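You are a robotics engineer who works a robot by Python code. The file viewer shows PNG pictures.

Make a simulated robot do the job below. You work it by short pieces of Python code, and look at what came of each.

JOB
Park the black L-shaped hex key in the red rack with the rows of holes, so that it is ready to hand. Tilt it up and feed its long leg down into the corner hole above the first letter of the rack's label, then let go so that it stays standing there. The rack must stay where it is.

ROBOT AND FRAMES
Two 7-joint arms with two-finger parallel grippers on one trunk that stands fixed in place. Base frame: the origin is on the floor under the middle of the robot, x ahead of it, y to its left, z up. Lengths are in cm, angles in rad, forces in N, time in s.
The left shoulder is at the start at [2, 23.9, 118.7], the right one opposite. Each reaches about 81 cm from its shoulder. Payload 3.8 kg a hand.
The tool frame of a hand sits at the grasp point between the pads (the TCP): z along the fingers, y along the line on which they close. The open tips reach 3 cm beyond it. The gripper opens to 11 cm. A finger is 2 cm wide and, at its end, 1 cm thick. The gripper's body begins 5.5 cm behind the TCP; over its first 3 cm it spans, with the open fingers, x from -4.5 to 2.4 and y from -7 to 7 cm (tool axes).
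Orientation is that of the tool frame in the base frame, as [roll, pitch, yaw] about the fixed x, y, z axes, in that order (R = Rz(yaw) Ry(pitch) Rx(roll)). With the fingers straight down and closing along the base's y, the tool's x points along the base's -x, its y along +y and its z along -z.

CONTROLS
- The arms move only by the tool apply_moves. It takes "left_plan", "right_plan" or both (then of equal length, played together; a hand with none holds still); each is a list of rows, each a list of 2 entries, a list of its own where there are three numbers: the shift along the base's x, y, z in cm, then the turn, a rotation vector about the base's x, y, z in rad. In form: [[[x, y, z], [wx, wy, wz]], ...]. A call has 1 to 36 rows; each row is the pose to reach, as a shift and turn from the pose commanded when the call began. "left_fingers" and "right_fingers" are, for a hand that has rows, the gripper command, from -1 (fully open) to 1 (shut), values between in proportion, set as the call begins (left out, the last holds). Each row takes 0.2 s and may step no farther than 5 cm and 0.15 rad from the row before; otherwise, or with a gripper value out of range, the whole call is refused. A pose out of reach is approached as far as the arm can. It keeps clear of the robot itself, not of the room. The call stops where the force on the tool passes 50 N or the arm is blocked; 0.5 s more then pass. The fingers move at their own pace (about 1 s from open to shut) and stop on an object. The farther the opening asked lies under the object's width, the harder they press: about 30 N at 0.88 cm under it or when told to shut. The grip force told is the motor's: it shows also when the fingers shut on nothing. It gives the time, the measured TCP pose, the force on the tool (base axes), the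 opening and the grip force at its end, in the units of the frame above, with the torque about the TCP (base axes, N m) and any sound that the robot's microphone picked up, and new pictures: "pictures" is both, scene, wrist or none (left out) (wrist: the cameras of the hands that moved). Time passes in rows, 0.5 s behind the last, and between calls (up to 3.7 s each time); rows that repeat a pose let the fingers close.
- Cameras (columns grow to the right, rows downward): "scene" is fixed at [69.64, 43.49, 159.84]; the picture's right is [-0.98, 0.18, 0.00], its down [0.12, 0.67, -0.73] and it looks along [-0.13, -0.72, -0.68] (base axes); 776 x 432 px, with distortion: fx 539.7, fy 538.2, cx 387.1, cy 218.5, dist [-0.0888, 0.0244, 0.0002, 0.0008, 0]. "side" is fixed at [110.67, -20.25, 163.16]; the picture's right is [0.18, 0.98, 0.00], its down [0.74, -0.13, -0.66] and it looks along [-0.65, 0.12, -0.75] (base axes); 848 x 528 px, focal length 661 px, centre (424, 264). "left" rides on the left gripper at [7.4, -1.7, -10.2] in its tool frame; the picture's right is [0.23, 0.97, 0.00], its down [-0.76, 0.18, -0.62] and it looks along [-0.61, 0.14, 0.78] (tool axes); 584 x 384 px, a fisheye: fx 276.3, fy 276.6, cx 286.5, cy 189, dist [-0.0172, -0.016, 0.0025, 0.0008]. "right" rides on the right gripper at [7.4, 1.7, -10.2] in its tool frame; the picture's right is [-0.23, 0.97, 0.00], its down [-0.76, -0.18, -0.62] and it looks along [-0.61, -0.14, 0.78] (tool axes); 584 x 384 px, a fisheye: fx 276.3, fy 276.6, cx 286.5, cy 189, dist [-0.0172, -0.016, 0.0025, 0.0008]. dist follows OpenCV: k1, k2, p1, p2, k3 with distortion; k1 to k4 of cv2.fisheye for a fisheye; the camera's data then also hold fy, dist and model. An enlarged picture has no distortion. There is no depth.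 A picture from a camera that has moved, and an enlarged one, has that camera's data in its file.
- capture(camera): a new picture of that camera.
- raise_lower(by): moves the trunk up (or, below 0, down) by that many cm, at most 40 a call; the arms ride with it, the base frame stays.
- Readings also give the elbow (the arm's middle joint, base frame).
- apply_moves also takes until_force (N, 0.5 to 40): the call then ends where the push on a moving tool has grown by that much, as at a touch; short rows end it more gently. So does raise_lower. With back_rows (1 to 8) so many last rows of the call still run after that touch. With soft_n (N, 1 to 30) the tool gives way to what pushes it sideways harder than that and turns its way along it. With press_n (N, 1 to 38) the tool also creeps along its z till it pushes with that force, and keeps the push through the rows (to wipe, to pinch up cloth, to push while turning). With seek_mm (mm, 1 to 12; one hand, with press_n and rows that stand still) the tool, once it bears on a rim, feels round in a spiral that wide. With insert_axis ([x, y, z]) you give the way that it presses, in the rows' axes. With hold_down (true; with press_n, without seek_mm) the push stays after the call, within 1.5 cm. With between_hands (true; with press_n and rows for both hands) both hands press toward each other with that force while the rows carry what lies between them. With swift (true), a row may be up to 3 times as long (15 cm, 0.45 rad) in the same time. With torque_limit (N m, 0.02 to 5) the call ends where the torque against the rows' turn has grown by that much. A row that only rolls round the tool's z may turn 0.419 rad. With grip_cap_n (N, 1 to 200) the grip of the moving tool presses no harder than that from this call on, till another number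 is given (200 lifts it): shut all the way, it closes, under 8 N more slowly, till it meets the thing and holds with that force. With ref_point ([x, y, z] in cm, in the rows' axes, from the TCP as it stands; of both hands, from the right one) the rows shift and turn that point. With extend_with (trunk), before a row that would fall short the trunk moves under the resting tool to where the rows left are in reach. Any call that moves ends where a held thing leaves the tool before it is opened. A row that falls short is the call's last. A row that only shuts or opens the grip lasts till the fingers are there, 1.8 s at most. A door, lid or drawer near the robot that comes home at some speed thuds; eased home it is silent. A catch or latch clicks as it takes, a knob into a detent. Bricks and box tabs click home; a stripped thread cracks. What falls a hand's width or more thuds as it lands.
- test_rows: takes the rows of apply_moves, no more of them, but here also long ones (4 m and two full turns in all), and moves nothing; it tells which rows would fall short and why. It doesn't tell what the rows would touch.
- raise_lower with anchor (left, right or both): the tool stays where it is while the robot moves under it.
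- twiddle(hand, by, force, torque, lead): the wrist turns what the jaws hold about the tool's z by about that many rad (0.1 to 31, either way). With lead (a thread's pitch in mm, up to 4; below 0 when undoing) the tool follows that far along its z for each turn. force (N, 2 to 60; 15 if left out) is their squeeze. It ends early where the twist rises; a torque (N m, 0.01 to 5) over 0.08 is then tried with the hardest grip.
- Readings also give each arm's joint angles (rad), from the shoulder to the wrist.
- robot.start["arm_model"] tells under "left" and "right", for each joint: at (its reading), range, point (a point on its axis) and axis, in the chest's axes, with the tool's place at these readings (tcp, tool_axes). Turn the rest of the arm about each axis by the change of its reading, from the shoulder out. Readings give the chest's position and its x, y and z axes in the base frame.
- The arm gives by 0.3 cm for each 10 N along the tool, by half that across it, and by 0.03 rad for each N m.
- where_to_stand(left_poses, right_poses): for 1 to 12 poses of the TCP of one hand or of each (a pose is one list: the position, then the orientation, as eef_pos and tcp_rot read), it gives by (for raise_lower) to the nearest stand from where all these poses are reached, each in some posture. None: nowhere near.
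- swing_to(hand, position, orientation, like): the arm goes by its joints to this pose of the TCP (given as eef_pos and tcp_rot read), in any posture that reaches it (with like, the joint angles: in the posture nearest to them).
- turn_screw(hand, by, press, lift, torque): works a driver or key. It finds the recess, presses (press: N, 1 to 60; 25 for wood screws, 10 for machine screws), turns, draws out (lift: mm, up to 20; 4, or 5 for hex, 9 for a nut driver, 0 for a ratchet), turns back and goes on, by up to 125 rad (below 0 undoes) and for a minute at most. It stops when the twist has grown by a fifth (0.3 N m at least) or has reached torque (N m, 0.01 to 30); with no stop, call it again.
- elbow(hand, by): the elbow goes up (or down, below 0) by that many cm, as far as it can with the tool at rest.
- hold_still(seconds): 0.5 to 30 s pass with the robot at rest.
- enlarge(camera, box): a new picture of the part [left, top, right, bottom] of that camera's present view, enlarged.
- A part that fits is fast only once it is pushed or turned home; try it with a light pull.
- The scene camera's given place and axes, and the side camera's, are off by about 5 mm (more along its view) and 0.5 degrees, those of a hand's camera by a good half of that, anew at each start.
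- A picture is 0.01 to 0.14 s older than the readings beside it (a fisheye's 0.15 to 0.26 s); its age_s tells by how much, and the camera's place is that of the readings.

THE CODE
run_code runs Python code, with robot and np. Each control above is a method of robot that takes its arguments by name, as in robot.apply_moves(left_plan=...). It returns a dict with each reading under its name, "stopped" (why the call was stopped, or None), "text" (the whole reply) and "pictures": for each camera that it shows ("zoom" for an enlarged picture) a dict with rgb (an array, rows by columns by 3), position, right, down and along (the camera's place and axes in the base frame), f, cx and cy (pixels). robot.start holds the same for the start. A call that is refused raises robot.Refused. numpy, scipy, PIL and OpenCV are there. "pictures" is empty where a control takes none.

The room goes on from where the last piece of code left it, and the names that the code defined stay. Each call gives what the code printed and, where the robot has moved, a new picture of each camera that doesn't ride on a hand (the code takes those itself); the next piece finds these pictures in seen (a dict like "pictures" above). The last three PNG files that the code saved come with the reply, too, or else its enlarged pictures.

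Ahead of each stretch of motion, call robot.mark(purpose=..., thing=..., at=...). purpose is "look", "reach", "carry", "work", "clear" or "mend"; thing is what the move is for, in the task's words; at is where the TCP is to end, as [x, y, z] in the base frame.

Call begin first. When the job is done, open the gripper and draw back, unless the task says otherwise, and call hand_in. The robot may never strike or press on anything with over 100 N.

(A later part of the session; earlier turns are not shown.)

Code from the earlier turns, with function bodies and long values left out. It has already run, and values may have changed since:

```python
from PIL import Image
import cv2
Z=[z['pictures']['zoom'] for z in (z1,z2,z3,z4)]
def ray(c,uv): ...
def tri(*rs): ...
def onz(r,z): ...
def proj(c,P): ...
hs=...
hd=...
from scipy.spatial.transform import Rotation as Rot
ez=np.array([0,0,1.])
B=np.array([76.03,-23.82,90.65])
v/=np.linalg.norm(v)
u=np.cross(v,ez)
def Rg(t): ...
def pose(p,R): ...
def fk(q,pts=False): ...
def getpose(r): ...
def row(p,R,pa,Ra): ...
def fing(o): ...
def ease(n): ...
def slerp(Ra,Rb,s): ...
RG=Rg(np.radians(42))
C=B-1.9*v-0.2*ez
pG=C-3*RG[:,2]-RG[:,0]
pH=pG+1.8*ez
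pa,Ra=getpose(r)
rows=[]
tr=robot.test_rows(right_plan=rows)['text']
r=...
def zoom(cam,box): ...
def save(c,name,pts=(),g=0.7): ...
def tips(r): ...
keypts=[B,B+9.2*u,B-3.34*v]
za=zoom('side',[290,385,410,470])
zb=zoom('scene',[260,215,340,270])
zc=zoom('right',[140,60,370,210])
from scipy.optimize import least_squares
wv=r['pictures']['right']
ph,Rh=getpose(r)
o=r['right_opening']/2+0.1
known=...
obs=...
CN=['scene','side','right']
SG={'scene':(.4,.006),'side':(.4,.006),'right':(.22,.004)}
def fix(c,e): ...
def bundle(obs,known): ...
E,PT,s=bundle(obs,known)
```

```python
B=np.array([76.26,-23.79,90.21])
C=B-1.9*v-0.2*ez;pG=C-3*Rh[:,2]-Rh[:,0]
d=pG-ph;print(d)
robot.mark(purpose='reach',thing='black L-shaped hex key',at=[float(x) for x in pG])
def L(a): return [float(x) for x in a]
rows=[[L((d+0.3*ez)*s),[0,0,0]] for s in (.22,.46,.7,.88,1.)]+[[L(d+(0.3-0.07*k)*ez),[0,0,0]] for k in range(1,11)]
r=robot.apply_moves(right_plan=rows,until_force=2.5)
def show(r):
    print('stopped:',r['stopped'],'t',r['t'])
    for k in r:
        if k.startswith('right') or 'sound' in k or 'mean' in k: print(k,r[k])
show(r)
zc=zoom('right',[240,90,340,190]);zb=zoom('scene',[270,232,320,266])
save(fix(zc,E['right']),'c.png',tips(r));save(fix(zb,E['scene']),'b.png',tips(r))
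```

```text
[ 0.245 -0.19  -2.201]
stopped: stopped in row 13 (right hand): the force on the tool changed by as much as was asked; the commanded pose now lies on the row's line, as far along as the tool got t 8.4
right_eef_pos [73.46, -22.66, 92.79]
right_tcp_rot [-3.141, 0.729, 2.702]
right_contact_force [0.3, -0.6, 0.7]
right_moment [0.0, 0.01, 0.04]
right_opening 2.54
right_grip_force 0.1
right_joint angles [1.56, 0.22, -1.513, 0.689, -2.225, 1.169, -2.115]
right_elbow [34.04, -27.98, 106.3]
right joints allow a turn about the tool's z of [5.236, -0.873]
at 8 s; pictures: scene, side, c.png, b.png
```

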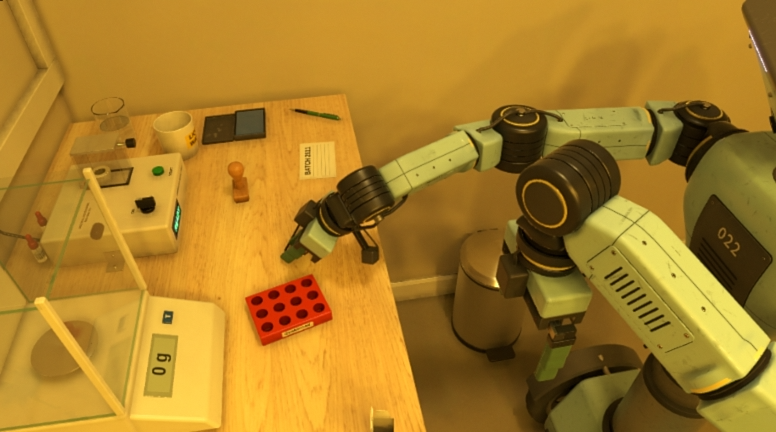

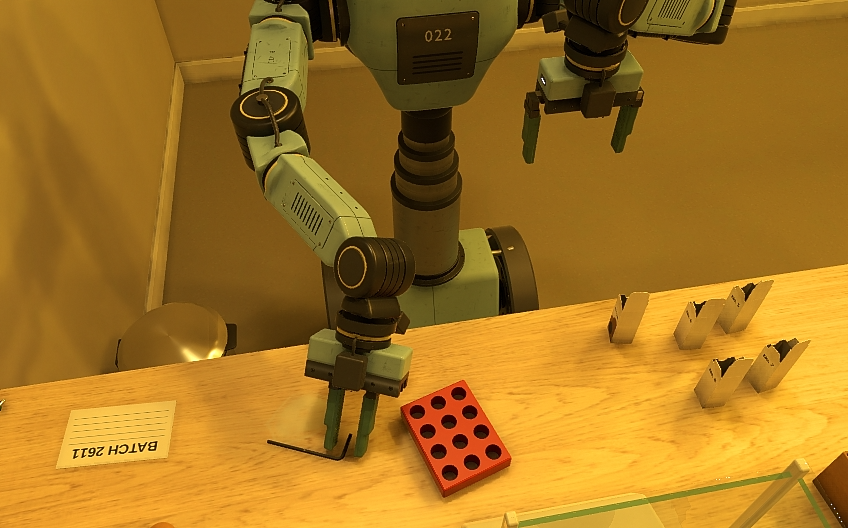

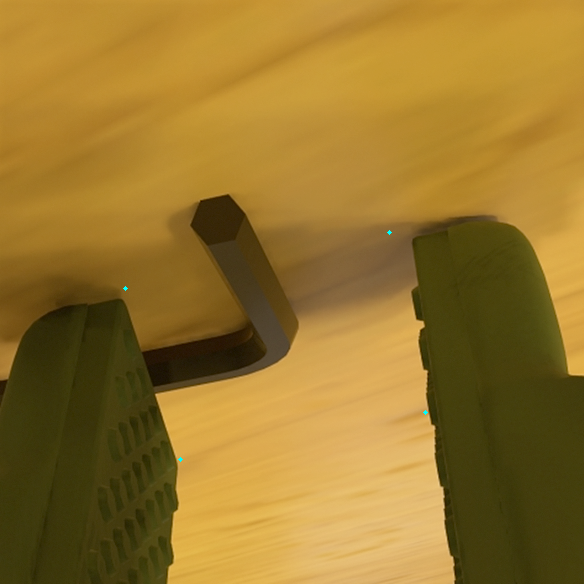

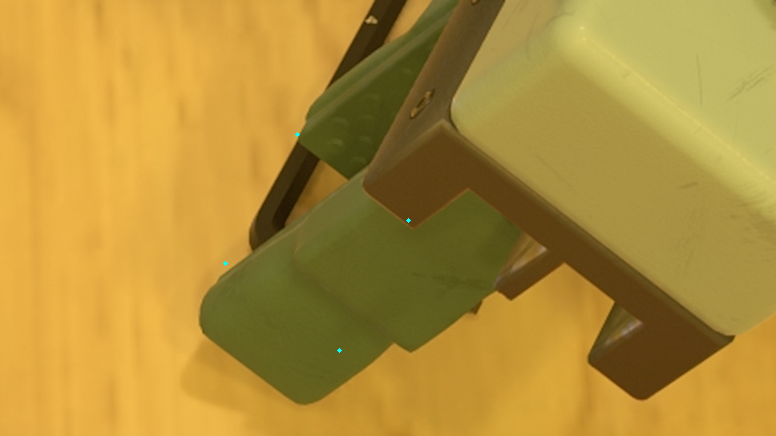

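```python
r_touch=r
robot.mark(purpose='reach',thing='black L-shaped hex key',at=L(r['right_eef_pos']))
r=robot.apply_moves(right_plan=[[[0,0,0],[0,0,0]]],right_fingers=1.0)
show(r);r_grip=r
zc=zoom('right',[240,90,340,190]);za=zoom('side',[260,400,390,480])
save(fix(zc,E['right']),'c.png',tips(r));save(fix(za,E['side']),'a.png',tips(r))
zg=zoom('right',[130,90,330,220])
```

```text
stopped: None t 9.1
left_mean force [0.21, -0.07, -0.3]
right_eef_pos [73.46, -22.66, 92.79]
right_tcp_rot [-3.141, 0.729, 2.702]
right_contact_force [0.1, -0.7, 0.6]
right_mean force [0.1, 0.21, 0.07]
right_moment [0.02, 0.0, 0.0]
right_opening 0.31
right_grip_force 30.5
right_joint angles [1.56, 0.22, -1.513, 0.689, -2.225, 1.171, -2.115]
right_elbow [34.04, -27.98, 106.3]
right joints allow a turn about the tool's z of [5.236, -0.873]
at 9 s; pictures: scene, side, c.png, a.png
```

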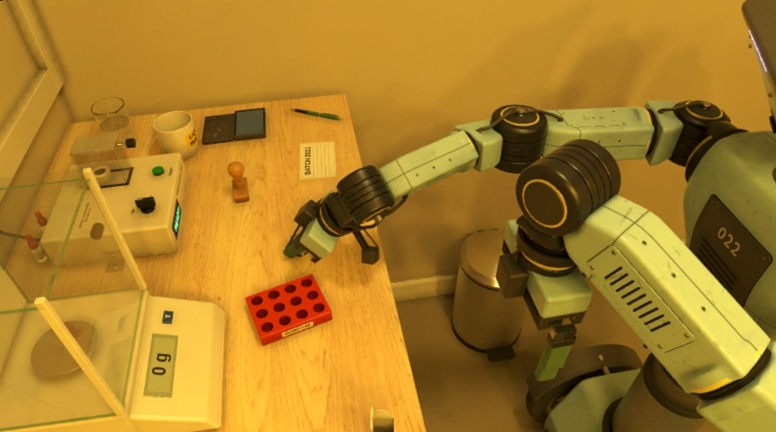

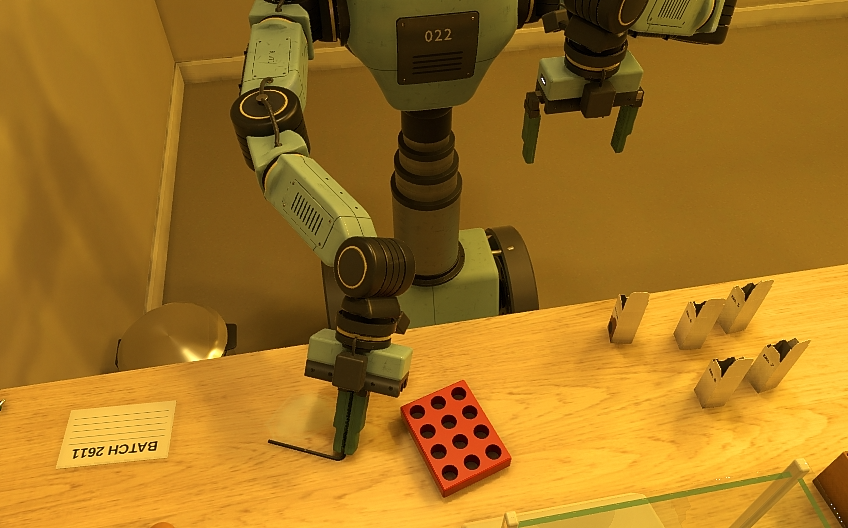

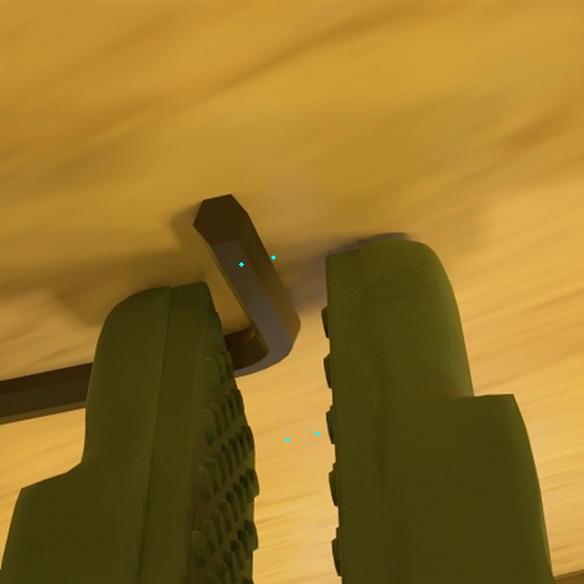

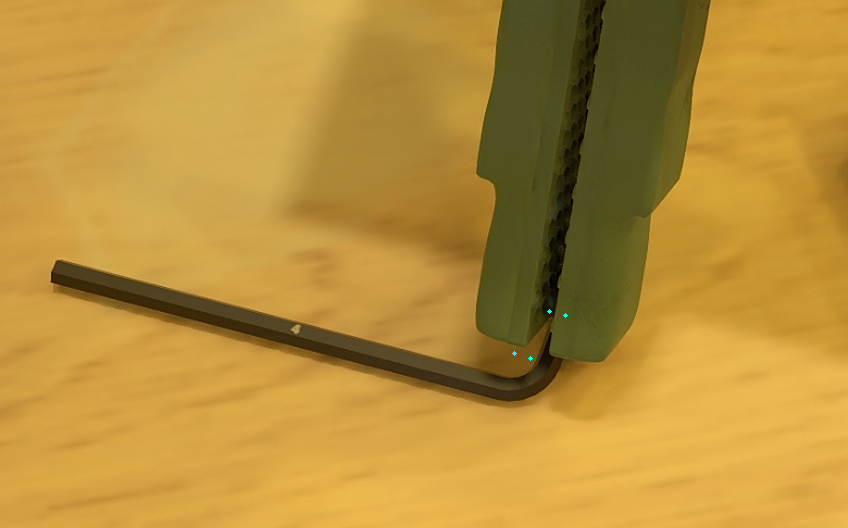

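```python
pa,Ra=getpose(r)
d=np.array([-0.5,0,3.0])
robot.mark(purpose='carry',thing='black L-shaped hex key',at=L(pa+d))
r=robot.apply_moves(right_plan=[[L(d*s),[0,0,0]] for s in ease(5)])
show(r);r_lift=r
zc=zoom('right',[130,80,340,220]);za=zoom('side',[255,385,385,475]);zb=zoom('scene',[265,195,345,262])
save(fix(zc,E['right']),'c.png',tips(r));save(fix(za,E['side']),'a.png',tips(r));save(fix(zb,E['scene']),'b.png',tips(r))
```

```text
stopped: None t 10.5
right_eef_pos [72.86, -22.47, 96.03]
right_tcp_rot [3.14, 0.729, 2.701]
right_contact_force [0.5, -0.3, -0.6]
right_moment [0.0, -0.03, 0.0]
right_opening 0.34
right_grip_force 29.9
right_joint angles [1.606, 0.246, -1.506, 0.747, -2.208, 1.229, -2.117]
right_elbow [34.16, -28.92, 107.77]
right joints allow a turn about the tool's z of [5.236, -0.873]
at 11 s; pictures: scene, side, c.png, a.png, b.png
```

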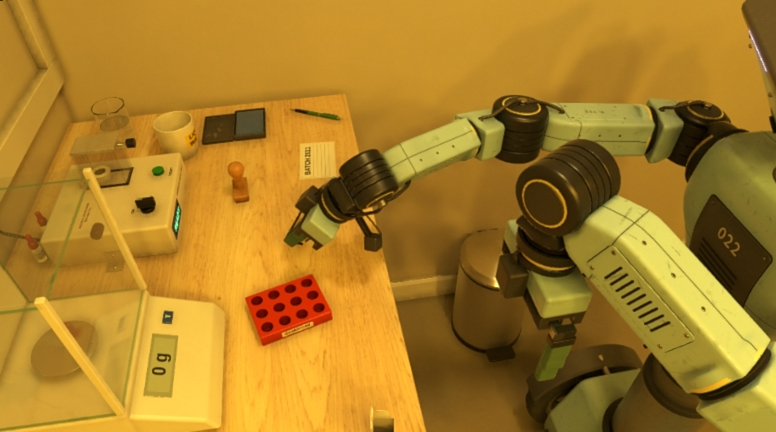

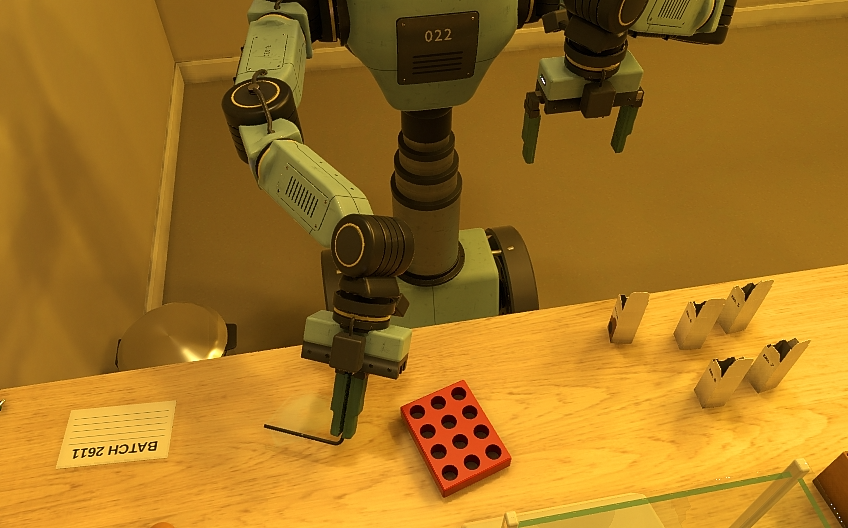

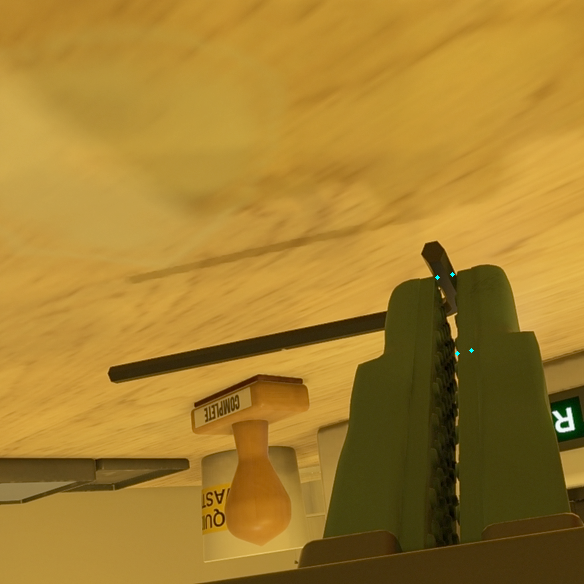

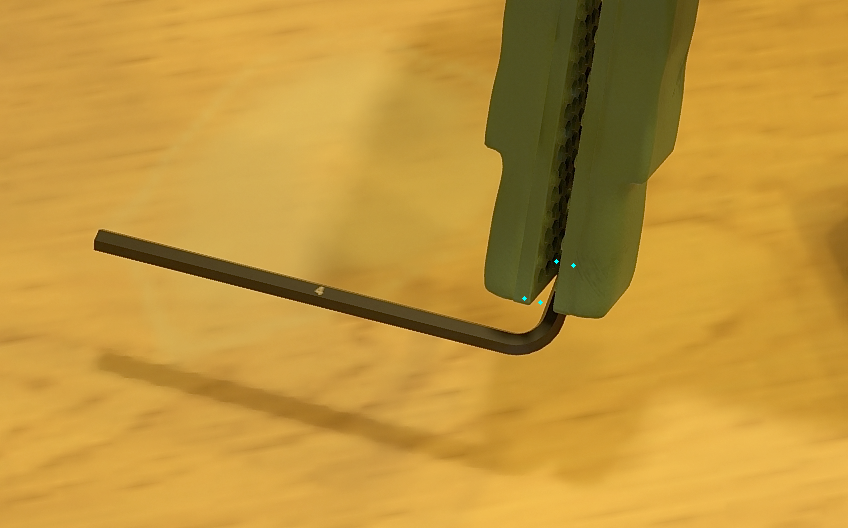

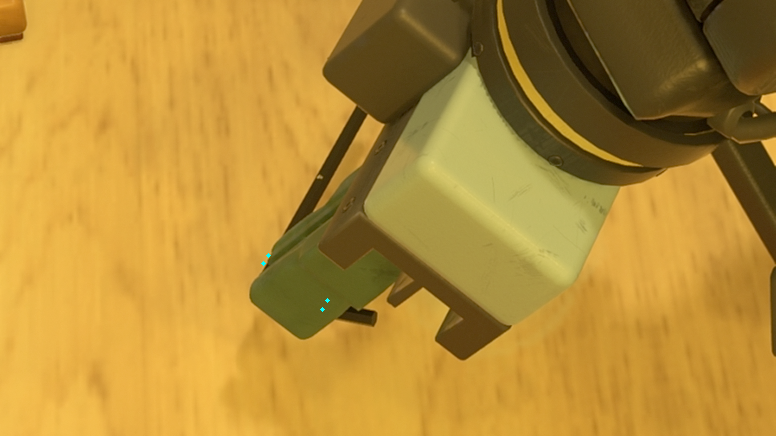

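```python
pg,Rgm=getpose(r_grip);pg=pg+[0,0.1,0.08]
Bt=Rgm.T@(B-pg);ut=Rgm.T@u;vt=Rgm.T@v;Bt[1]=0
Tt=Bt+9.22*ut
pa,Ra=getpose(r)
print('B tool',Bt,'tip pred',pa+Ra@Tt,'tip seen',tri(ray(fix(zc,E['right']),(112,374)),ray(fix(za,E['side']),(98,241))))
HQ=PT['h0'].copy()
def goal(yaw,lean,tip):
    Q=Rot.from_euler('z',yaw,degrees=True).as_matrix()@Rot.from_rotvec(v*np.pi/2).as_matrix()
    sd=-Q@v
    Q=Rot.from_rotvec(np.cross(ez,sd)*np.radians(lean)).as_matrix()@Q
    R=Q@Rgm;return tip-R@Tt,R,sd
chest=np.array([0,0,106.6])
def ik(p,R,q0):
    def f(q):
        a,b=fk(q);return np.r_[a+chest-p,30*Rot.from_matrix(b@R.T).as_rotvec(),0.1*(q-q0)]
    return least_squares(f,q0).x
def carry(yaw,n=20):
    p2,R2,sd=goal(yaw,2.0,HQ+[-0.2,0.4,1.3])
    Ta=pa+Ra@Tt;Tb=p2+R2@Tt;out=[]
    for s in ease(n):
        R=slerp(Ra,R2,s);p=pa+(p2-pa)*s
        tz=Ta[2]+(Tb[2]-Ta[2])*s+2.2*np.sin(np.pi*s)**0.7 if s<1 else Tb[2]
        p[2]=tz-(R@Tt)[2];p[0]-=0.8*np.sin(np.pi*s)
        out.append((p,R))
    return out
for yaw in (-35,):
    path=carry(yaw);q=np.array(r['right_joint angles'])
    for p,R in path:
        q=ik(p,R,q)
        low=min((p+R@np.array([x,y,z]))[2] for x in(-4.5,2.4) for y in(-7,7) for z in(-5.5,-12))
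        print(p,p+R@Tt,round(low,1),q)
    rows=[row(p,R,pa,Ra) for p,R in path]
    print(yaw,robot.test_rows(right_plan=rows+[row(path[-1][0]-3.3*ez,path[-1][1],pa,Ra)])['text'])
```

```text
B tool [-0.508  0.     4.02 ] tip pred [ 71.741 -32.128  93.355] tip seen (array([ 71.751, -32.077,  93.127]), [np.float64(0.11966113848453493), np.float64(0.11966113848453652)])
[ 72.858 -22.34   96.276] [ 71.729 -31.972  93.512] 98.7 [ 1.61   0.248 -1.503  0.756 -2.21   1.23  -2.103]
[ 72.852 -21.969  96.779] [ 71.699 -31.521  93.76 ] 98.9 [ 1.614  0.257 -1.496  0.782 -2.216  1.227 -2.065]
[ 72.844 -21.382  97.47 ] [ 71.665 -30.796  94.051] 99.2 [ 1.617  0.27  -1.487  0.821 -2.229  1.219 -2.005]
[ 72.836 -20.608  98.302] [ 71.649 -29.815  94.362] 99.4 [ 1.618  0.286 -1.474  0.869 -2.249  1.207 -1.926]
[ 72.833 -19.672  99.229] [ 71.674 -28.596  94.676] 99.6 [ 1.618  0.3   -1.459  0.92  -2.277  1.191 -1.829]
[ 72.842 -18.602 100.2  ] [ 71.766 -27.159  94.973] 99.8 [ 1.615  0.312 -1.443  0.971 -2.317  1.172 -1.717]
[ 72.872 -17.425 101.164] [ 71.949 -25.528  95.233] 99.9 [ 1.608  0.32  -1.426  1.019 -2.37   1.15  -1.593]
[ 72.934 -16.167 102.065] [ 72.244 -23.736  95.437] 99.9 [ 1.597  0.321 -1.409  1.061 -2.437  1.127 -1.459]
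[ 73.035 -14.856 102.856] [ 72.661 -21.819  95.571] 99.8 [ 1.582  0.315 -1.392  1.094 -2.518  1.105 -1.316]
[ 73.181 -13.517 103.495] [ 73.201 -19.821  95.624] 99.6 [ 1.562  0.302 -1.374  1.115 -2.613  1.085 -1.168]
[ 73.37  -12.179 103.956] [ 73.853 -17.791  95.592] 99.3 [ 1.538  0.28  -1.358  1.124 -2.718  1.069 -1.019]
[ 73.598 -10.867 104.228] [ 74.59  -15.781  95.478] 98.9 [ 1.512  0.25  -1.344  1.118 -2.831  1.055 -0.87 ]
[ 73.851  -9.609 104.317] [ 75.38  -13.843  95.293] 98.4 [ 1.486  0.214 -1.331  1.098 -2.945  1.045 -0.725]
[ 74.115  -8.432 104.243] [ 76.183 -12.029  95.051] 97.9 [ 1.461  0.172 -1.323  1.063 -3.057  1.036 -0.586]
[ 74.374  -7.362 104.039] [ 76.955 -10.386  94.771] 97.4 [ 1.44   0.128 -1.318  1.018 -3.16   1.029 -0.455]
[ 74.612  -6.426 103.747] [77.656 -8.958 94.472] 96.9 [ 1.422  0.084 -1.317  0.964 -3.251  1.022 -0.335]
[ 74.814  -5.652 103.41 ] [78.249 -7.785 94.172] 96.4 [ 1.409  0.042 -1.319  0.907 -3.327  1.016 -0.231]
[ 74.969  -5.065 103.075] [78.704 -6.904 93.89 ] 96.0 [ 1.401  0.006 -1.322  0.856 -3.384  1.011 -0.148]
[ 75.067  -4.694 102.788] [78.994 -6.35  93.648] 95.5 [ 1.395 -0.019 -1.325  0.818 -3.42   1.007 -0.092]
[ 75.102  -4.564 102.615] [79.095 -6.157 93.493] 95.3 [ 1.392 -0.028 -1.327  0.803 -3.434  1.005 -0.071]
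-35 every row is in reach
at 11 s; pictures: scene, side
```

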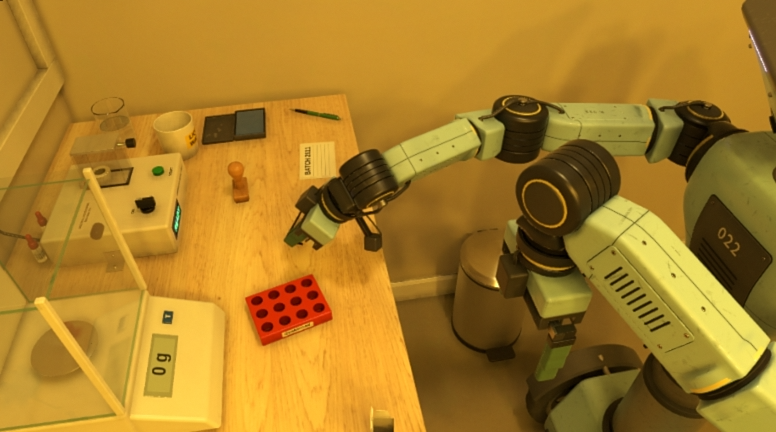

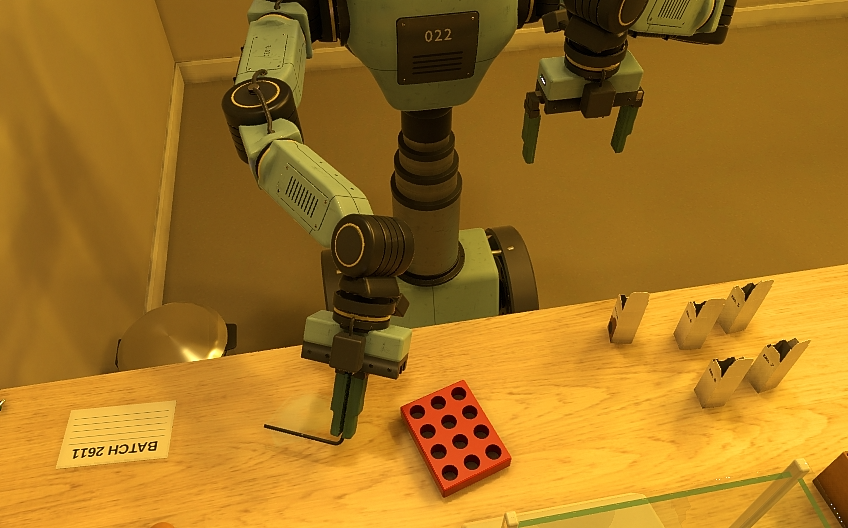

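```python
robot.mark(purpose='carry',thing='black L-shaped hex key',at=L(path[-1][0]))
r=robot.apply_moves(right_plan=rows)
show(r);r_over=r
print(pose(*path[-1]))
za=zoom('side',[450,380,560,470]);zb=zoom('scene',[230,260,330,345]);zc=zoom('right',[120,90,330,230])
for c,n in((za,'a.png'),(zb,'b.png'),(zc,'c.png')): save(c,n)
```

```text
stopped: None t 15.0
right_eef_pos [75.12, -4.56, 102.49]
right_tcp_rot [1.552, 0.027, 1.363]
right_contact_force [-0.1, 0.3, -0.2]
right_moment [0.03, 0.0, 0.02]
right_opening 0.05
right_grip_force 23.8
right_joint angles [1.705, -0.079, -2.126, 0.799, -2.85, 1.007, 0.332]
right_elbow [33.74, -18.89, 109.02]
right joints allow a turn about the tool's z of [2.618, -3.491]
[75.10175594140345, -4.5640641993545366, 102.61534220035149, 1.5507323727868219, 0.02312286980131706, 1.3657978871622896]
at 16 s; pictures: scene, side, a.png, b.png, c.png
```

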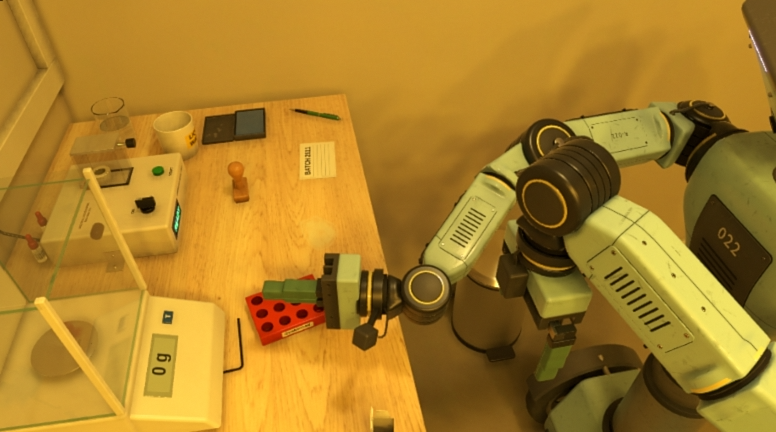

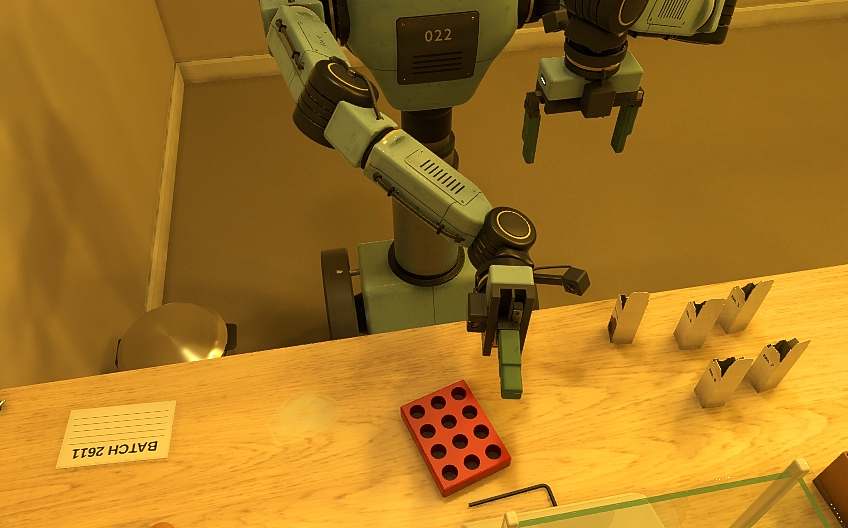

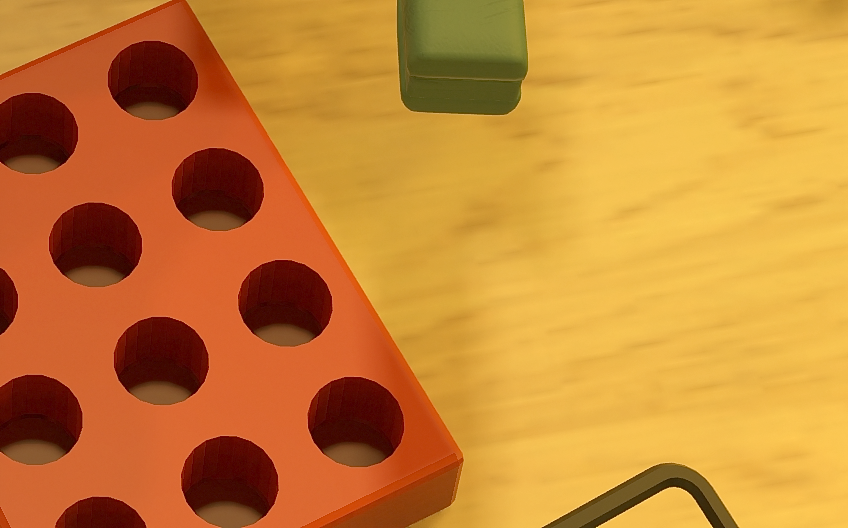

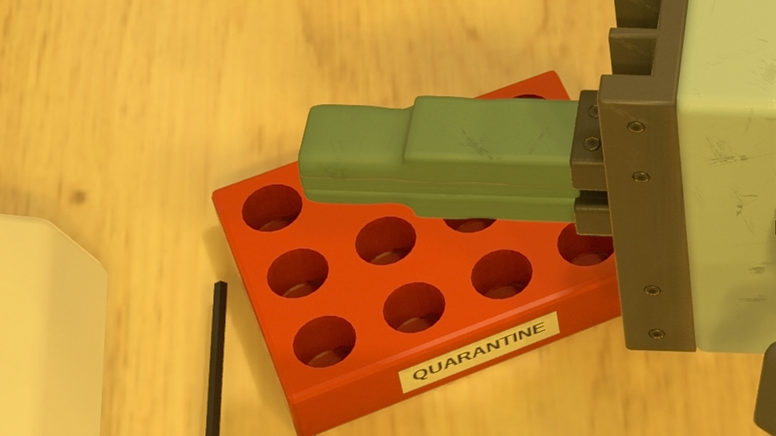

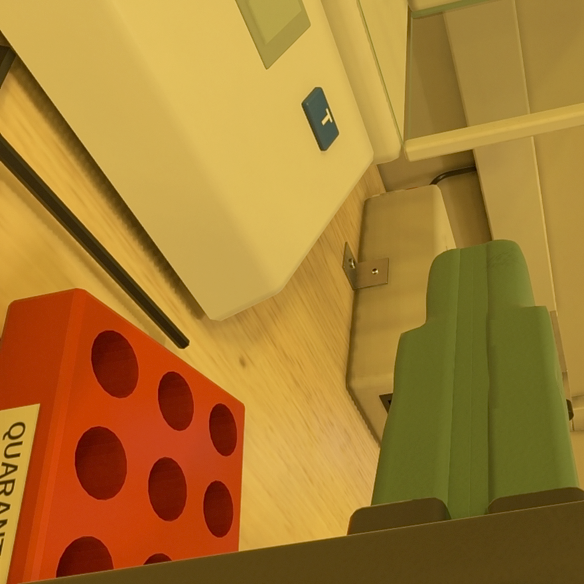

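```python
print(r['text'])
za=zoom('side',[435,440,585,528]);zb=zoom('scene',[185,295,305,390]);
wv2=robot.capture(camera='right')['pictures']['right']
save(za,'a.png');save(zb,'b.png');Image.fromarray(wv2['rgb']).resize((1168,768)).save('c.png')
```

```text
t: 15.0
left_eef_pos: [47.45, 10.86, 110.43]
left_tcp_rot: [-3.141, 0.0, -3.141]
left_contact_force: [0.8, 0.2, 0.6]
left_moment: [0.02, 0.0, -0.01]
left_opening: 11.0
left_grip_force: 0.0
left_joint angles: [1.899, 0.367, -1.346, 1.326, -1.337, 1.969, -2.1]
left_elbow: [31.48, 32.69, 117.17]
right_eef_pos: [75.12, -4.56, 102.49]
right_tcp_rot: [1.552, 0.027, 1.363]
right_contact_force: [-0.1, 0.3, -0.2]
right_moment: [0.03, 0.0, 0.02]
right_opening: 0.05
right_grip_force: 23.8
right_joint angles: [1.705, -0.079, -2.126, 0.799, -2.85, 1.007, 0.332]
right_elbow: [33.74, -18.89, 109.02]
right joints allow a turn about the tool's z of: [2.618, -3.491]
trunk travel left (down, up): [-16.3, 40.7]
chest position: [0.14, -0.03, 106.55]
chest axes: [[1.0, 0.0, -0.0001], [0.0, 1.0, 0.0001], [0.0001, -0.0001, 1.0]]
at 16 s; pictures: a.png, b.png, c.png
```

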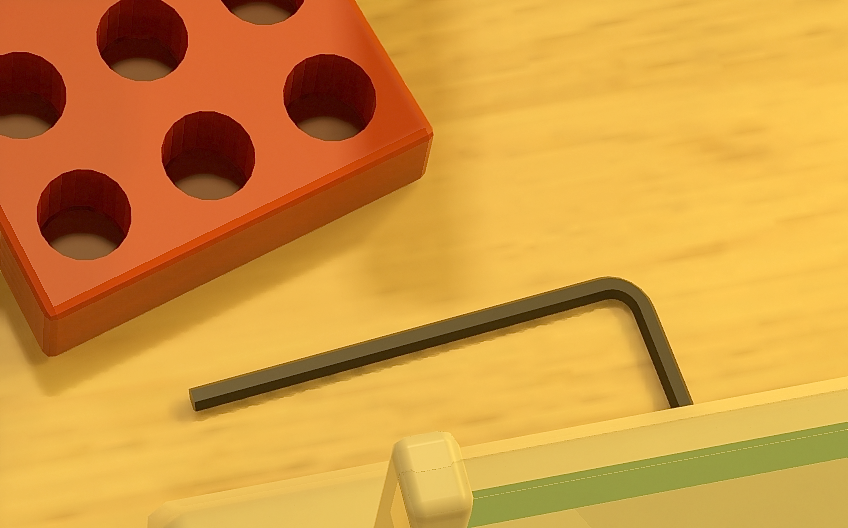

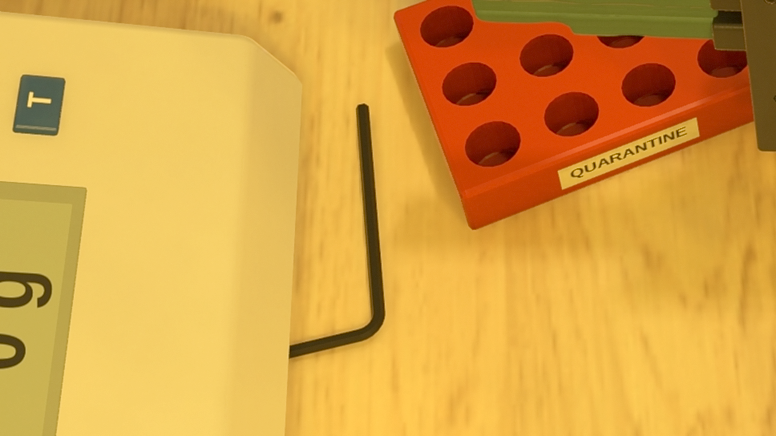

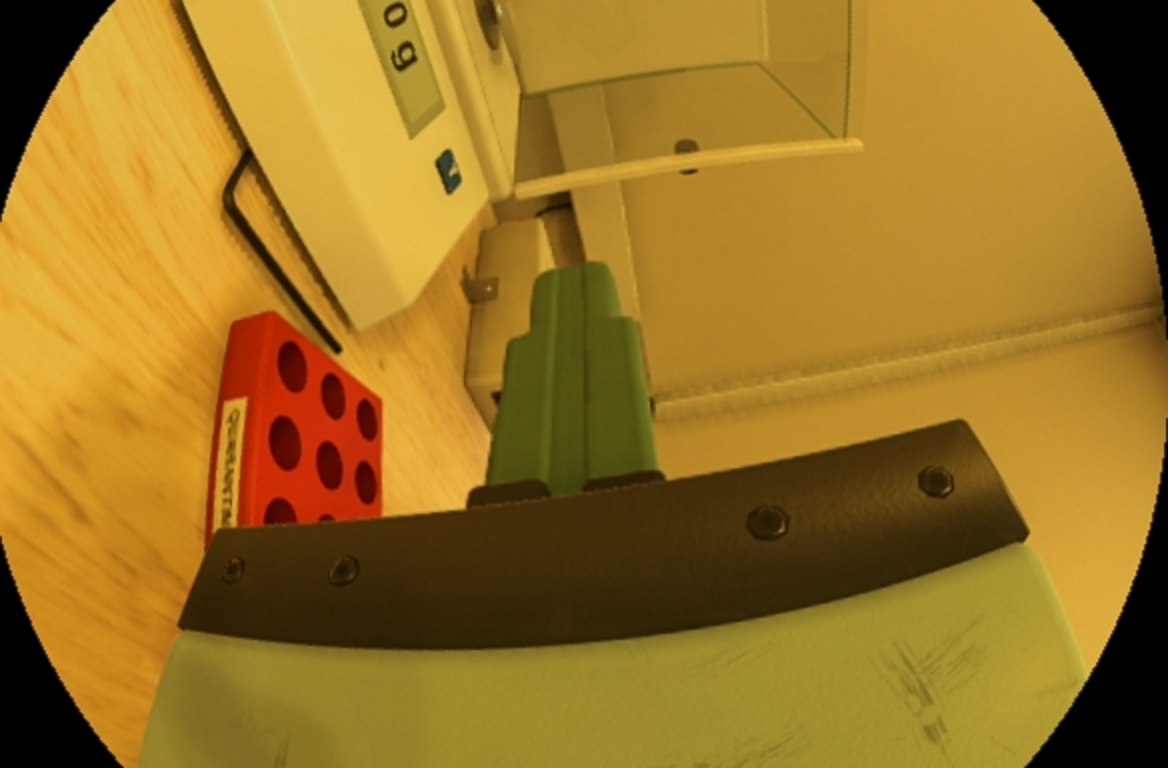

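```python
A_,B_,W_=fix(za,E['side']),fix(zb,E['scene']),fix(wv2,E['right'])
def w2(a): return (a[0]/2-.25,a[1]/2-.25)
print('tip',tri(ray(A_,(193,400)),ray(B_,(362.5,108)),ray(W_,w2((339,351)))))
for c,pts in ((A_,[(193,400),(580,294),(681,404),(655,333)]),(B_,[(362.5,108),(376.5,295),(292,351),(350,337)])):
    P=[onz(ray(c,p),90.21) for p in pts]
    u2=P[0]-P[1];u2/=np.linalg.norm(u2);v2=P[3]-P[2];v2/=np.linalg.norm(v2)
    s=np.linalg.lstsq(np.c_[u2,-v2],P[2]-P[0],rcond=None)[0]
    print(P[0],u2,v2,s,P[0]+u2*s[0])
print('h0',tri(ray(A_,(329.5,97)),ray(B_,(492.5,143)),ray(W_,w2((292,366)))),PT['h0'])
print('h8',tri(ray(A_,(84,214)),ray(B_,(446.5,26))),PT['h8'])
print('rack corner',tri(ray(A_,(424,177)),ray(B_,(472,229))),onz(ray(A_,(50,356)),90.0))
print('balance',[onz(ray(W_,w2(p)),90.3) for p in ((358,331),(252,150),(185,10))])
print('bal corner',tri(ray(W_,w2((358,331))),ray(B_,(301,80))),tri(ray(W_,w2((410,305))),ray(B_,(250,38))))
print('bal edge',[onz(ray(B_,p),90.3) for p in ((301,80),(289,350),(286,430))])
SC=fix(seen['scene'],E['scene']);SD=fix(seen['side'],E['side'])
print('post top',tri(ray(SC,(87,170)),ray(SD,(511,515)),ray(W_,w2((860,145)))),'post bot',tri(ray(SC,(143,291)),ray(W_,w2((518,192)))))
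print('post2',tri(ray(SC,(40,300)),ray(SD,(800,465))))
print('table edge',[onz(ray(SD,p),90) for p in ((100,372),(500,316),(800,272))])
print('boxes',[onz(ray(SD,p),90) for p in ((620,340),(690,345),(735,330),(710,403),(762,388))])
```

```text
tip (array([ 84.075, -10.44 ,  90.463]), [np.float64(0.09268038596831389), np.float64(0.19018639394283232), np.float64(0.24276748107769852)])
[ 84.071 -10.369  90.21 ] [ 0.085 -0.996  0.   ] [-0.999 -0.049  0.   ] [-9.305  2.592] [83.282 -1.098 90.21 ]
[ 84.082 -10.397  90.21 ] [ 0.08  -0.997  0.   ] [-0.995 -0.098  0.   ] [-9.158  2.796] [83.351 -1.269 90.21 ]
h0 (array([79.265, -6.562, 92.129]), [np.float64(0.021936602460448658), np.float64(0.059269793882457074), np.float64(0.04907444330277786)]) [79.295 -6.557 92.193]
h8 (array([ 80.805, -11.93 ,  92.201]), [np.float64(0.0016054989853194082), np.float64(0.0016054989852975889)]) [ 80.81  -11.928  92.195]
rack corner (array([80.358, -4.69 , 90.084]), [np.float64(0.039009140525154896), np.float64(0.039009140525147645)]) [ 82.627 -12.935  90.   ]
balance [array([ 86.744, -12.007,  90.3  ]), array([86.749, -0.837, 90.3  ]), array([86.726,  6.333, 90.3  ])]
bal corner (array([ 86.171, -11.578,  90.707]), [np.float64(0.052604619546097596), np.float64(0.0526046195460891)]) (array([ 87.338, -11.617,  93.418]), [np.float64(0.010219494889455623), np.float64(0.010219494889470814)])
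bal edge [array([ 86.261, -11.968,  90.3  ]), array([86.21 , -0.991, 90.3  ]), array([86.18 ,  1.888, 90.3  ])]
post top (array([ 96.417, -11.962, 120.998]), [np.float64(0.12884302861772862), np.float64(0.11192786173737934), np.float64(0.11757503916716092)]) post bot (array([ 96.474, -11.659,  98.672]), [np.float64(0.28912722378288325), np.float64(0.28912722378288025)])
post2 (array([ 96.604,   7.978, 120.739]), [np.float64(0.024459211497216943), np.float64(0.024459211497192497)])
table edge [array([ 58.634, -53.135,  90.   ]), array([59.231, -0.317, 90.   ]), array([59.386, 44.508, 90.   ])]
boxes [array([65.968, 14.409, 90.   ]), array([68.396, 23.233, 90.   ]), array([67.219, 30.269, 90.   ]), array([76.909, 21.883, 90.   ]), array([76.112, 29.3  , 90.   ])]
at 16 s; pictures: none, as the robot has not moved
```

```python
zp=zoom('scene',[282,92,352,134]);zq=zoom('side',[590,265,848,425]);
wl=robot.capture(camera='left')['pictures']['left']
save(zp,'a.png');save(zq,'b.png');Image.fromarray(wl['rgb']).resize((1168,768)).save('c.png')
print([onz(ray(SC,p),90.5) for p in ((293,110),(340,118))],onz(ray(SD,(2,404)),90.5))
print('stamp',onz(ray(SC,(241,196)),90.5),'table corner',onz(ray(SC,(346,94)),90))
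```

```text
[array([ 72.307, -70.261,  90.5  ]), array([ 61.576, -64.589,  90.5  ])] [ 61.581 -64.154  90.5  ]
stamp [ 84.07 -40.29  90.5 ] table corner [ 58.778 -76.134  90.   ]
at 16 s; pictures: a.png, b.png, c.png
```

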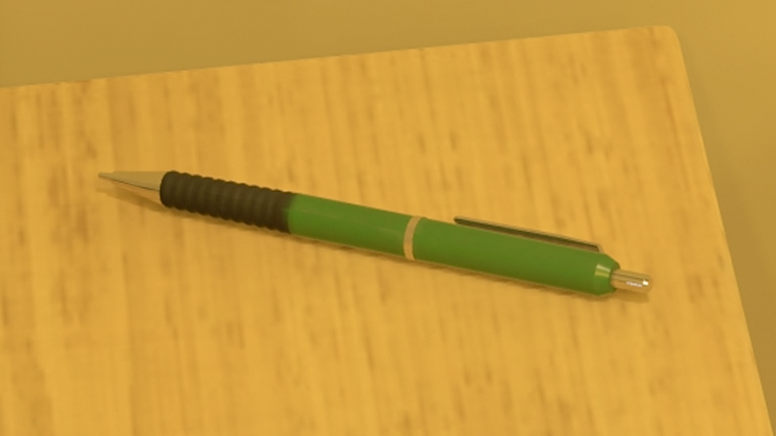

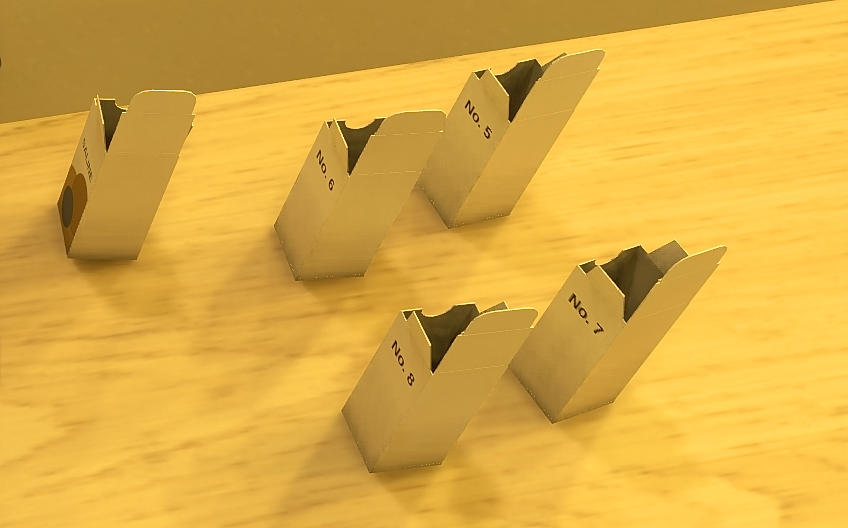

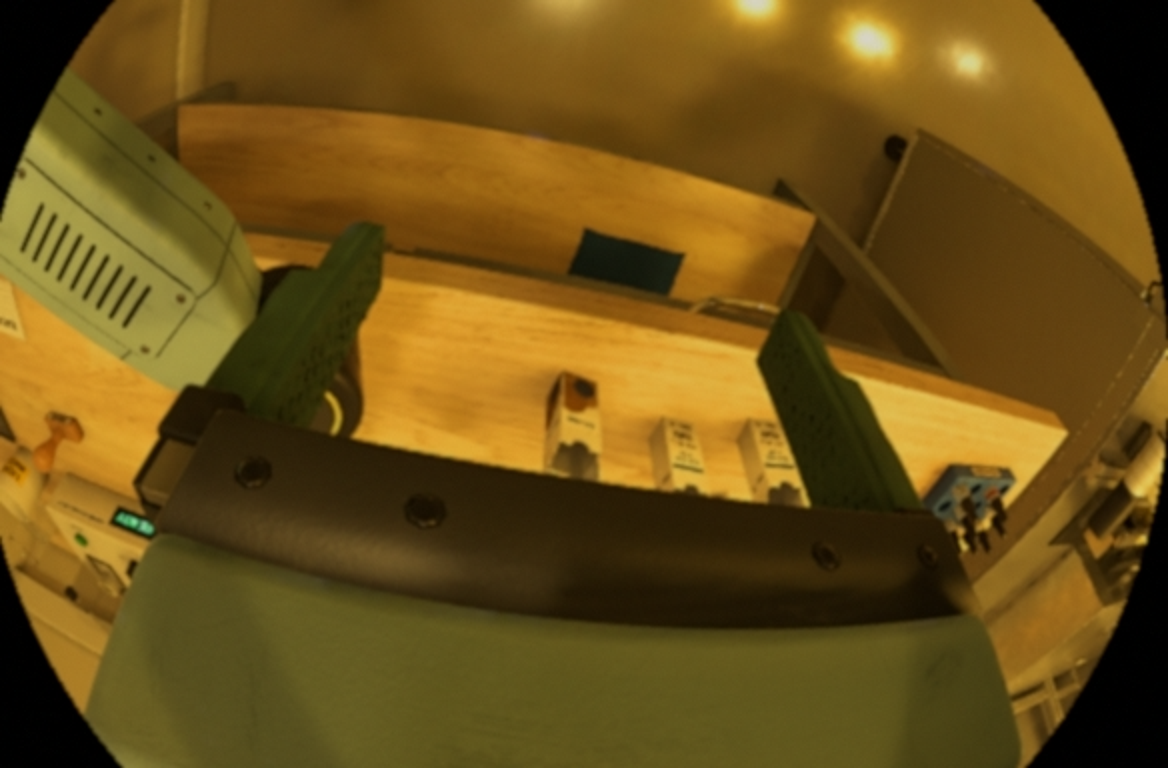

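```python
zp2=zoom('scene',[314,106,346,126]);zq=zoom('side',[0,385,50,420])
save(zp2,'a.png');save(zq,'b.png')
P_=fix(zp,E['scene'])
for n,p in (('tip',(98,176)),('cone base',(163,188)),('grip end',(290,214)),('ring',(412,238)),('barrel end',(600,274)),('button',(652,284))): print(n,onz(ray(P_,p),90.52))
print(P_['f'],np.linalg.norm(onz(ray(P_,(412,238)),90.5)-P_['position']))
print('edge',[onz(ray(P_,p),90) for p in ((680,42),(772,420),(640,27),(10,87))])
print('edge',[onz(ray(SC,p),90) for p in ((371,200),(395,300),(426,430))])
ze=zoom('left',[100,60,420,260]);save(ze,'c.png')
```

```text
tip [ 73.33  -70.909  90.52 ]
cone base [ 71.848 -70.099  90.52 ]
grip end [ 68.985 -68.421  90.52 ]
ring [ 66.266 -66.871  90.52 ]
barrel end [ 62.134 -64.559  90.52 ]
button [ 61.005 -63.925  90.52 ]
5469.1 130.59203216609126
edge [array([ 58.984, -75.342,  90.   ]), array([ 58.947, -58.74 ,  90.   ]), array([ 59.869, -76.232,  90.   ]), array([ 75.281, -76.223,  90.   ])]
edge [array([ 58.885, -34.976,  90.   ]), array([58.901, -9.89 , 90.   ]), array([58.962, 12.622, 90.   ])]
at 16 s; pictures: a.png, b.png, c.png
```

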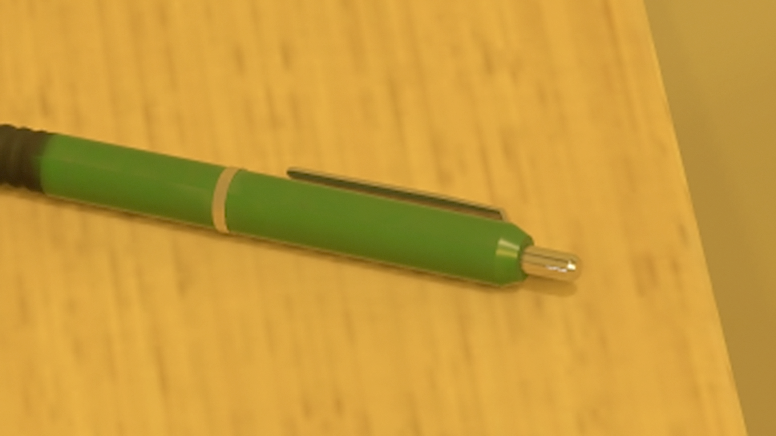

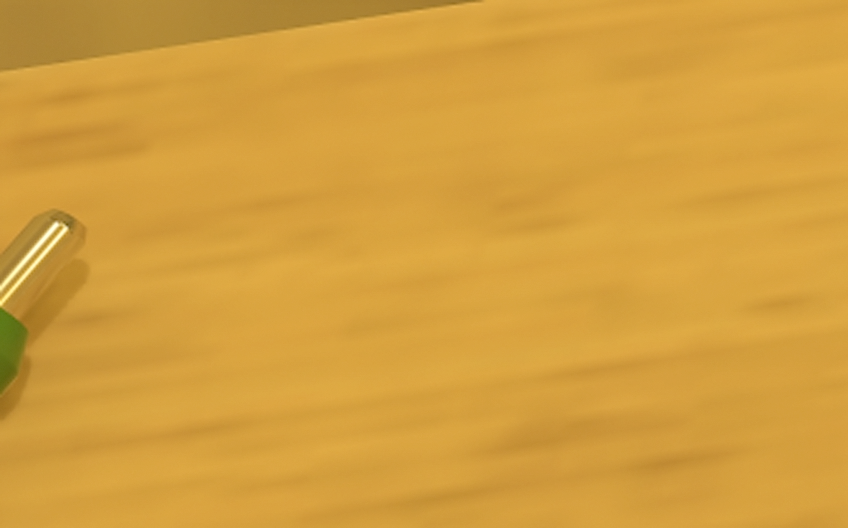

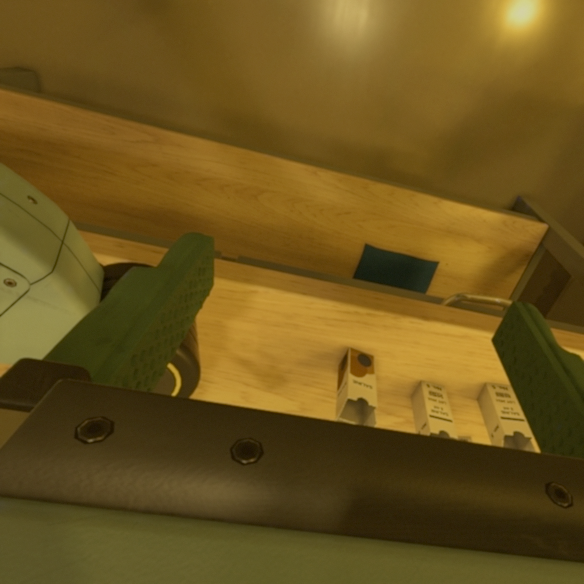

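```python
def RT(h,p,ro):
    h,p,ro=np.radians([h,p,ro]);z=np.array([np.cos(p)*np.cos(h),np.cos(p)*np.sin(h),-np.sin(p)]);y=np.array([-np.sin(h),np.cos(h),0])
    return np.c_[np.cross(y,z),y,z]@Rot.from_euler('z',ro).as_matrix()
def hv(a): return np.array([np.cos(np.radians(a)),np.sin(np.radians(a)),0])
print('button',tri(ray(fix(zp2,E['scene']),(580,268)),ray(fix(zq,E['side']),(68,218))))
PB=np.array([61.0,-63.92,90.52]);PTIP=np.array([73.33,-70.91,90.52]);hp=-29.55
RP=RT(hp,45,180);CP=PB+3.3*hv(hp);CP[2]=90.03
pP=CP-3*RP[:,2]+RP[:,0]
pent=RP.T@(PTIP-pP);print(pP,pent)
pa,Ra=getpose(r)
def tipose(tip,h,p=18,ro=0):
    R=RT(h,p,ro);return np.array(tip)-R@pent,R
seq=[(np.array([70,-35,102.]),RT(-15,30,135)),(pP+3*ez,RP),(pP,RP),(pP+6*ez,RP),(np.array([70,-35,105.]),RT(-8,30,90)),tipose([83.9,-2,93],15),tipose([83.9,-2,90.1],15),tipose([78,3.2,90.1],15),tipose([72,4.4,90.1],15),tipose([64,1.6,90.1],15),tipose([59.6,-6,90.1],15)]
q=np.array(r['right_joint angles'])
for p,R in seq:
    q=ik(p,R,q);print(p,q,np.linalg.norm(p-19*R[:,2]-[2.14,-23.9,106.55]),p+R@[7.4,1.7,-10.2])
print(robot.test_rows(right_plan=[row(p,R,pa,Ra) for p,R in seq])['text'])
for yk,h in ((-4,-25),(-6,-10),(-10,-10),(-15,-10),(-10,0),(-10,-25)):
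    s2=seq[:2]+[(np.array([54,-40,98.]),RT(-25,25,135)),(np.array([51,yk,90.4]),RT(h,0,90)),(np.array([55.3,yk,90.4]),RT(h,0,90)),(np.array([56,yk,96]),RT(h,3,80)),(np.array([75,-6.5,104]),RT(0,20,0)),(np.array([75,-6.5,100.7]),RT(0,20,0))]
    print(yk,h,robot.test_rows(right_plan=[row(p,R,pa,Ra) for p,R in s2])['text'])
```

```text
button (array([ 61.008, -63.966,  90.516]), [np.float64(0.02418395933971504), np.float64(0.02418395933970455)])
[ 62.64  -64.85   92.858] [ 7.035 -0.    10.342]
[ 70. -35. 102.] [ 1.851  0.735 -1.889  1.31  -2.272  0.879  0.399] 52.64779534165954 [ 65.618 -29.653 112.673]
[ 62.64  -64.85   95.858] [ 1.673  0.969 -1.681  0.75  -1.789  0.851  0.395] 59.73593447922177 [ 60.08  -65.352 108.304]
[ 62.64  -64.85   92.858] [ 1.615  0.973 -1.688  0.757 -1.789  0.793  0.423] 59.67345416767939 [ 60.08  -65.352 105.304]
[ 62.64  -64.85   98.858] [ 1.728  0.955 -1.672  0.725 -1.784  0.908  0.36 ] 59.94866640643159 [ 60.08  -65.352 111.304]
[ 70. -35. 105.] [ 1.923  0.761 -1.916  1.295 -2.111  0.778 -0.582] 52.913463403020614 [ 63.124 -26.561 111.572]
[ 76.499  -3.983 102.887] [ 1.933 -0.02  -2.483  0.836 -2.191  0.241 -1.511] 58.95145618221492 [64.48  -5.443 99.001]
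[76.499 -3.983 99.987] [ 1.861  0.007 -2.401  0.839 -2.372  0.279 -1.433] 58.91414818105085 [64.48  -5.443 96.101]
[70.599  1.217 99.987] [ 1.943  0.029 -2.296  1.163 -2.554  0.546 -1.26 ] 54.95225571758149 [58.58  -0.243 96.101]
[64.599  2.417 99.987] [ 2.021  0.087 -2.252  1.466 -2.63   0.752 -1.153] 49.941881446879655 [52.58   0.957 96.101]
[56.599 -0.383 99.987] [ 2.119  0.225 -2.239  1.869 -2.707  0.974 -1.047] 41.53038253261628 [44.58  -1.843 96.101]
[52.199 -7.983 99.987] [ 2.198  0.465 -2.311  2.156 -2.827  1.026 -1.025] 34.49465479215775 [40.18  -9.443 96.101]
every row is in reach
-4 -25 every row is in reach
-6 -10 every row is in reach
-10 -10 every row is in reach
-15 -10 right hand would fall short: row 4, 5, 6 (row 4: joint 3, 5 at its end (1 is at the shoulder); short by 13.9 cm and 0.524 rad; another posture of the arm reaches the last pose; with extend_with the robot looks for a place from which the rows are in reach)
-10 0 right hand would fall short: row 4, 5, 6, 7 (row 4: joint 3, 5 at its end (1 is at the shoulder); short by 20.3 cm and 0.698 rad; another posture of the arm reaches the last pose; with extend_with the robot looks for a place from which the rows are in reach)
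-10 -25 every row is in reach
at 16 s; pictures: scene, side
```

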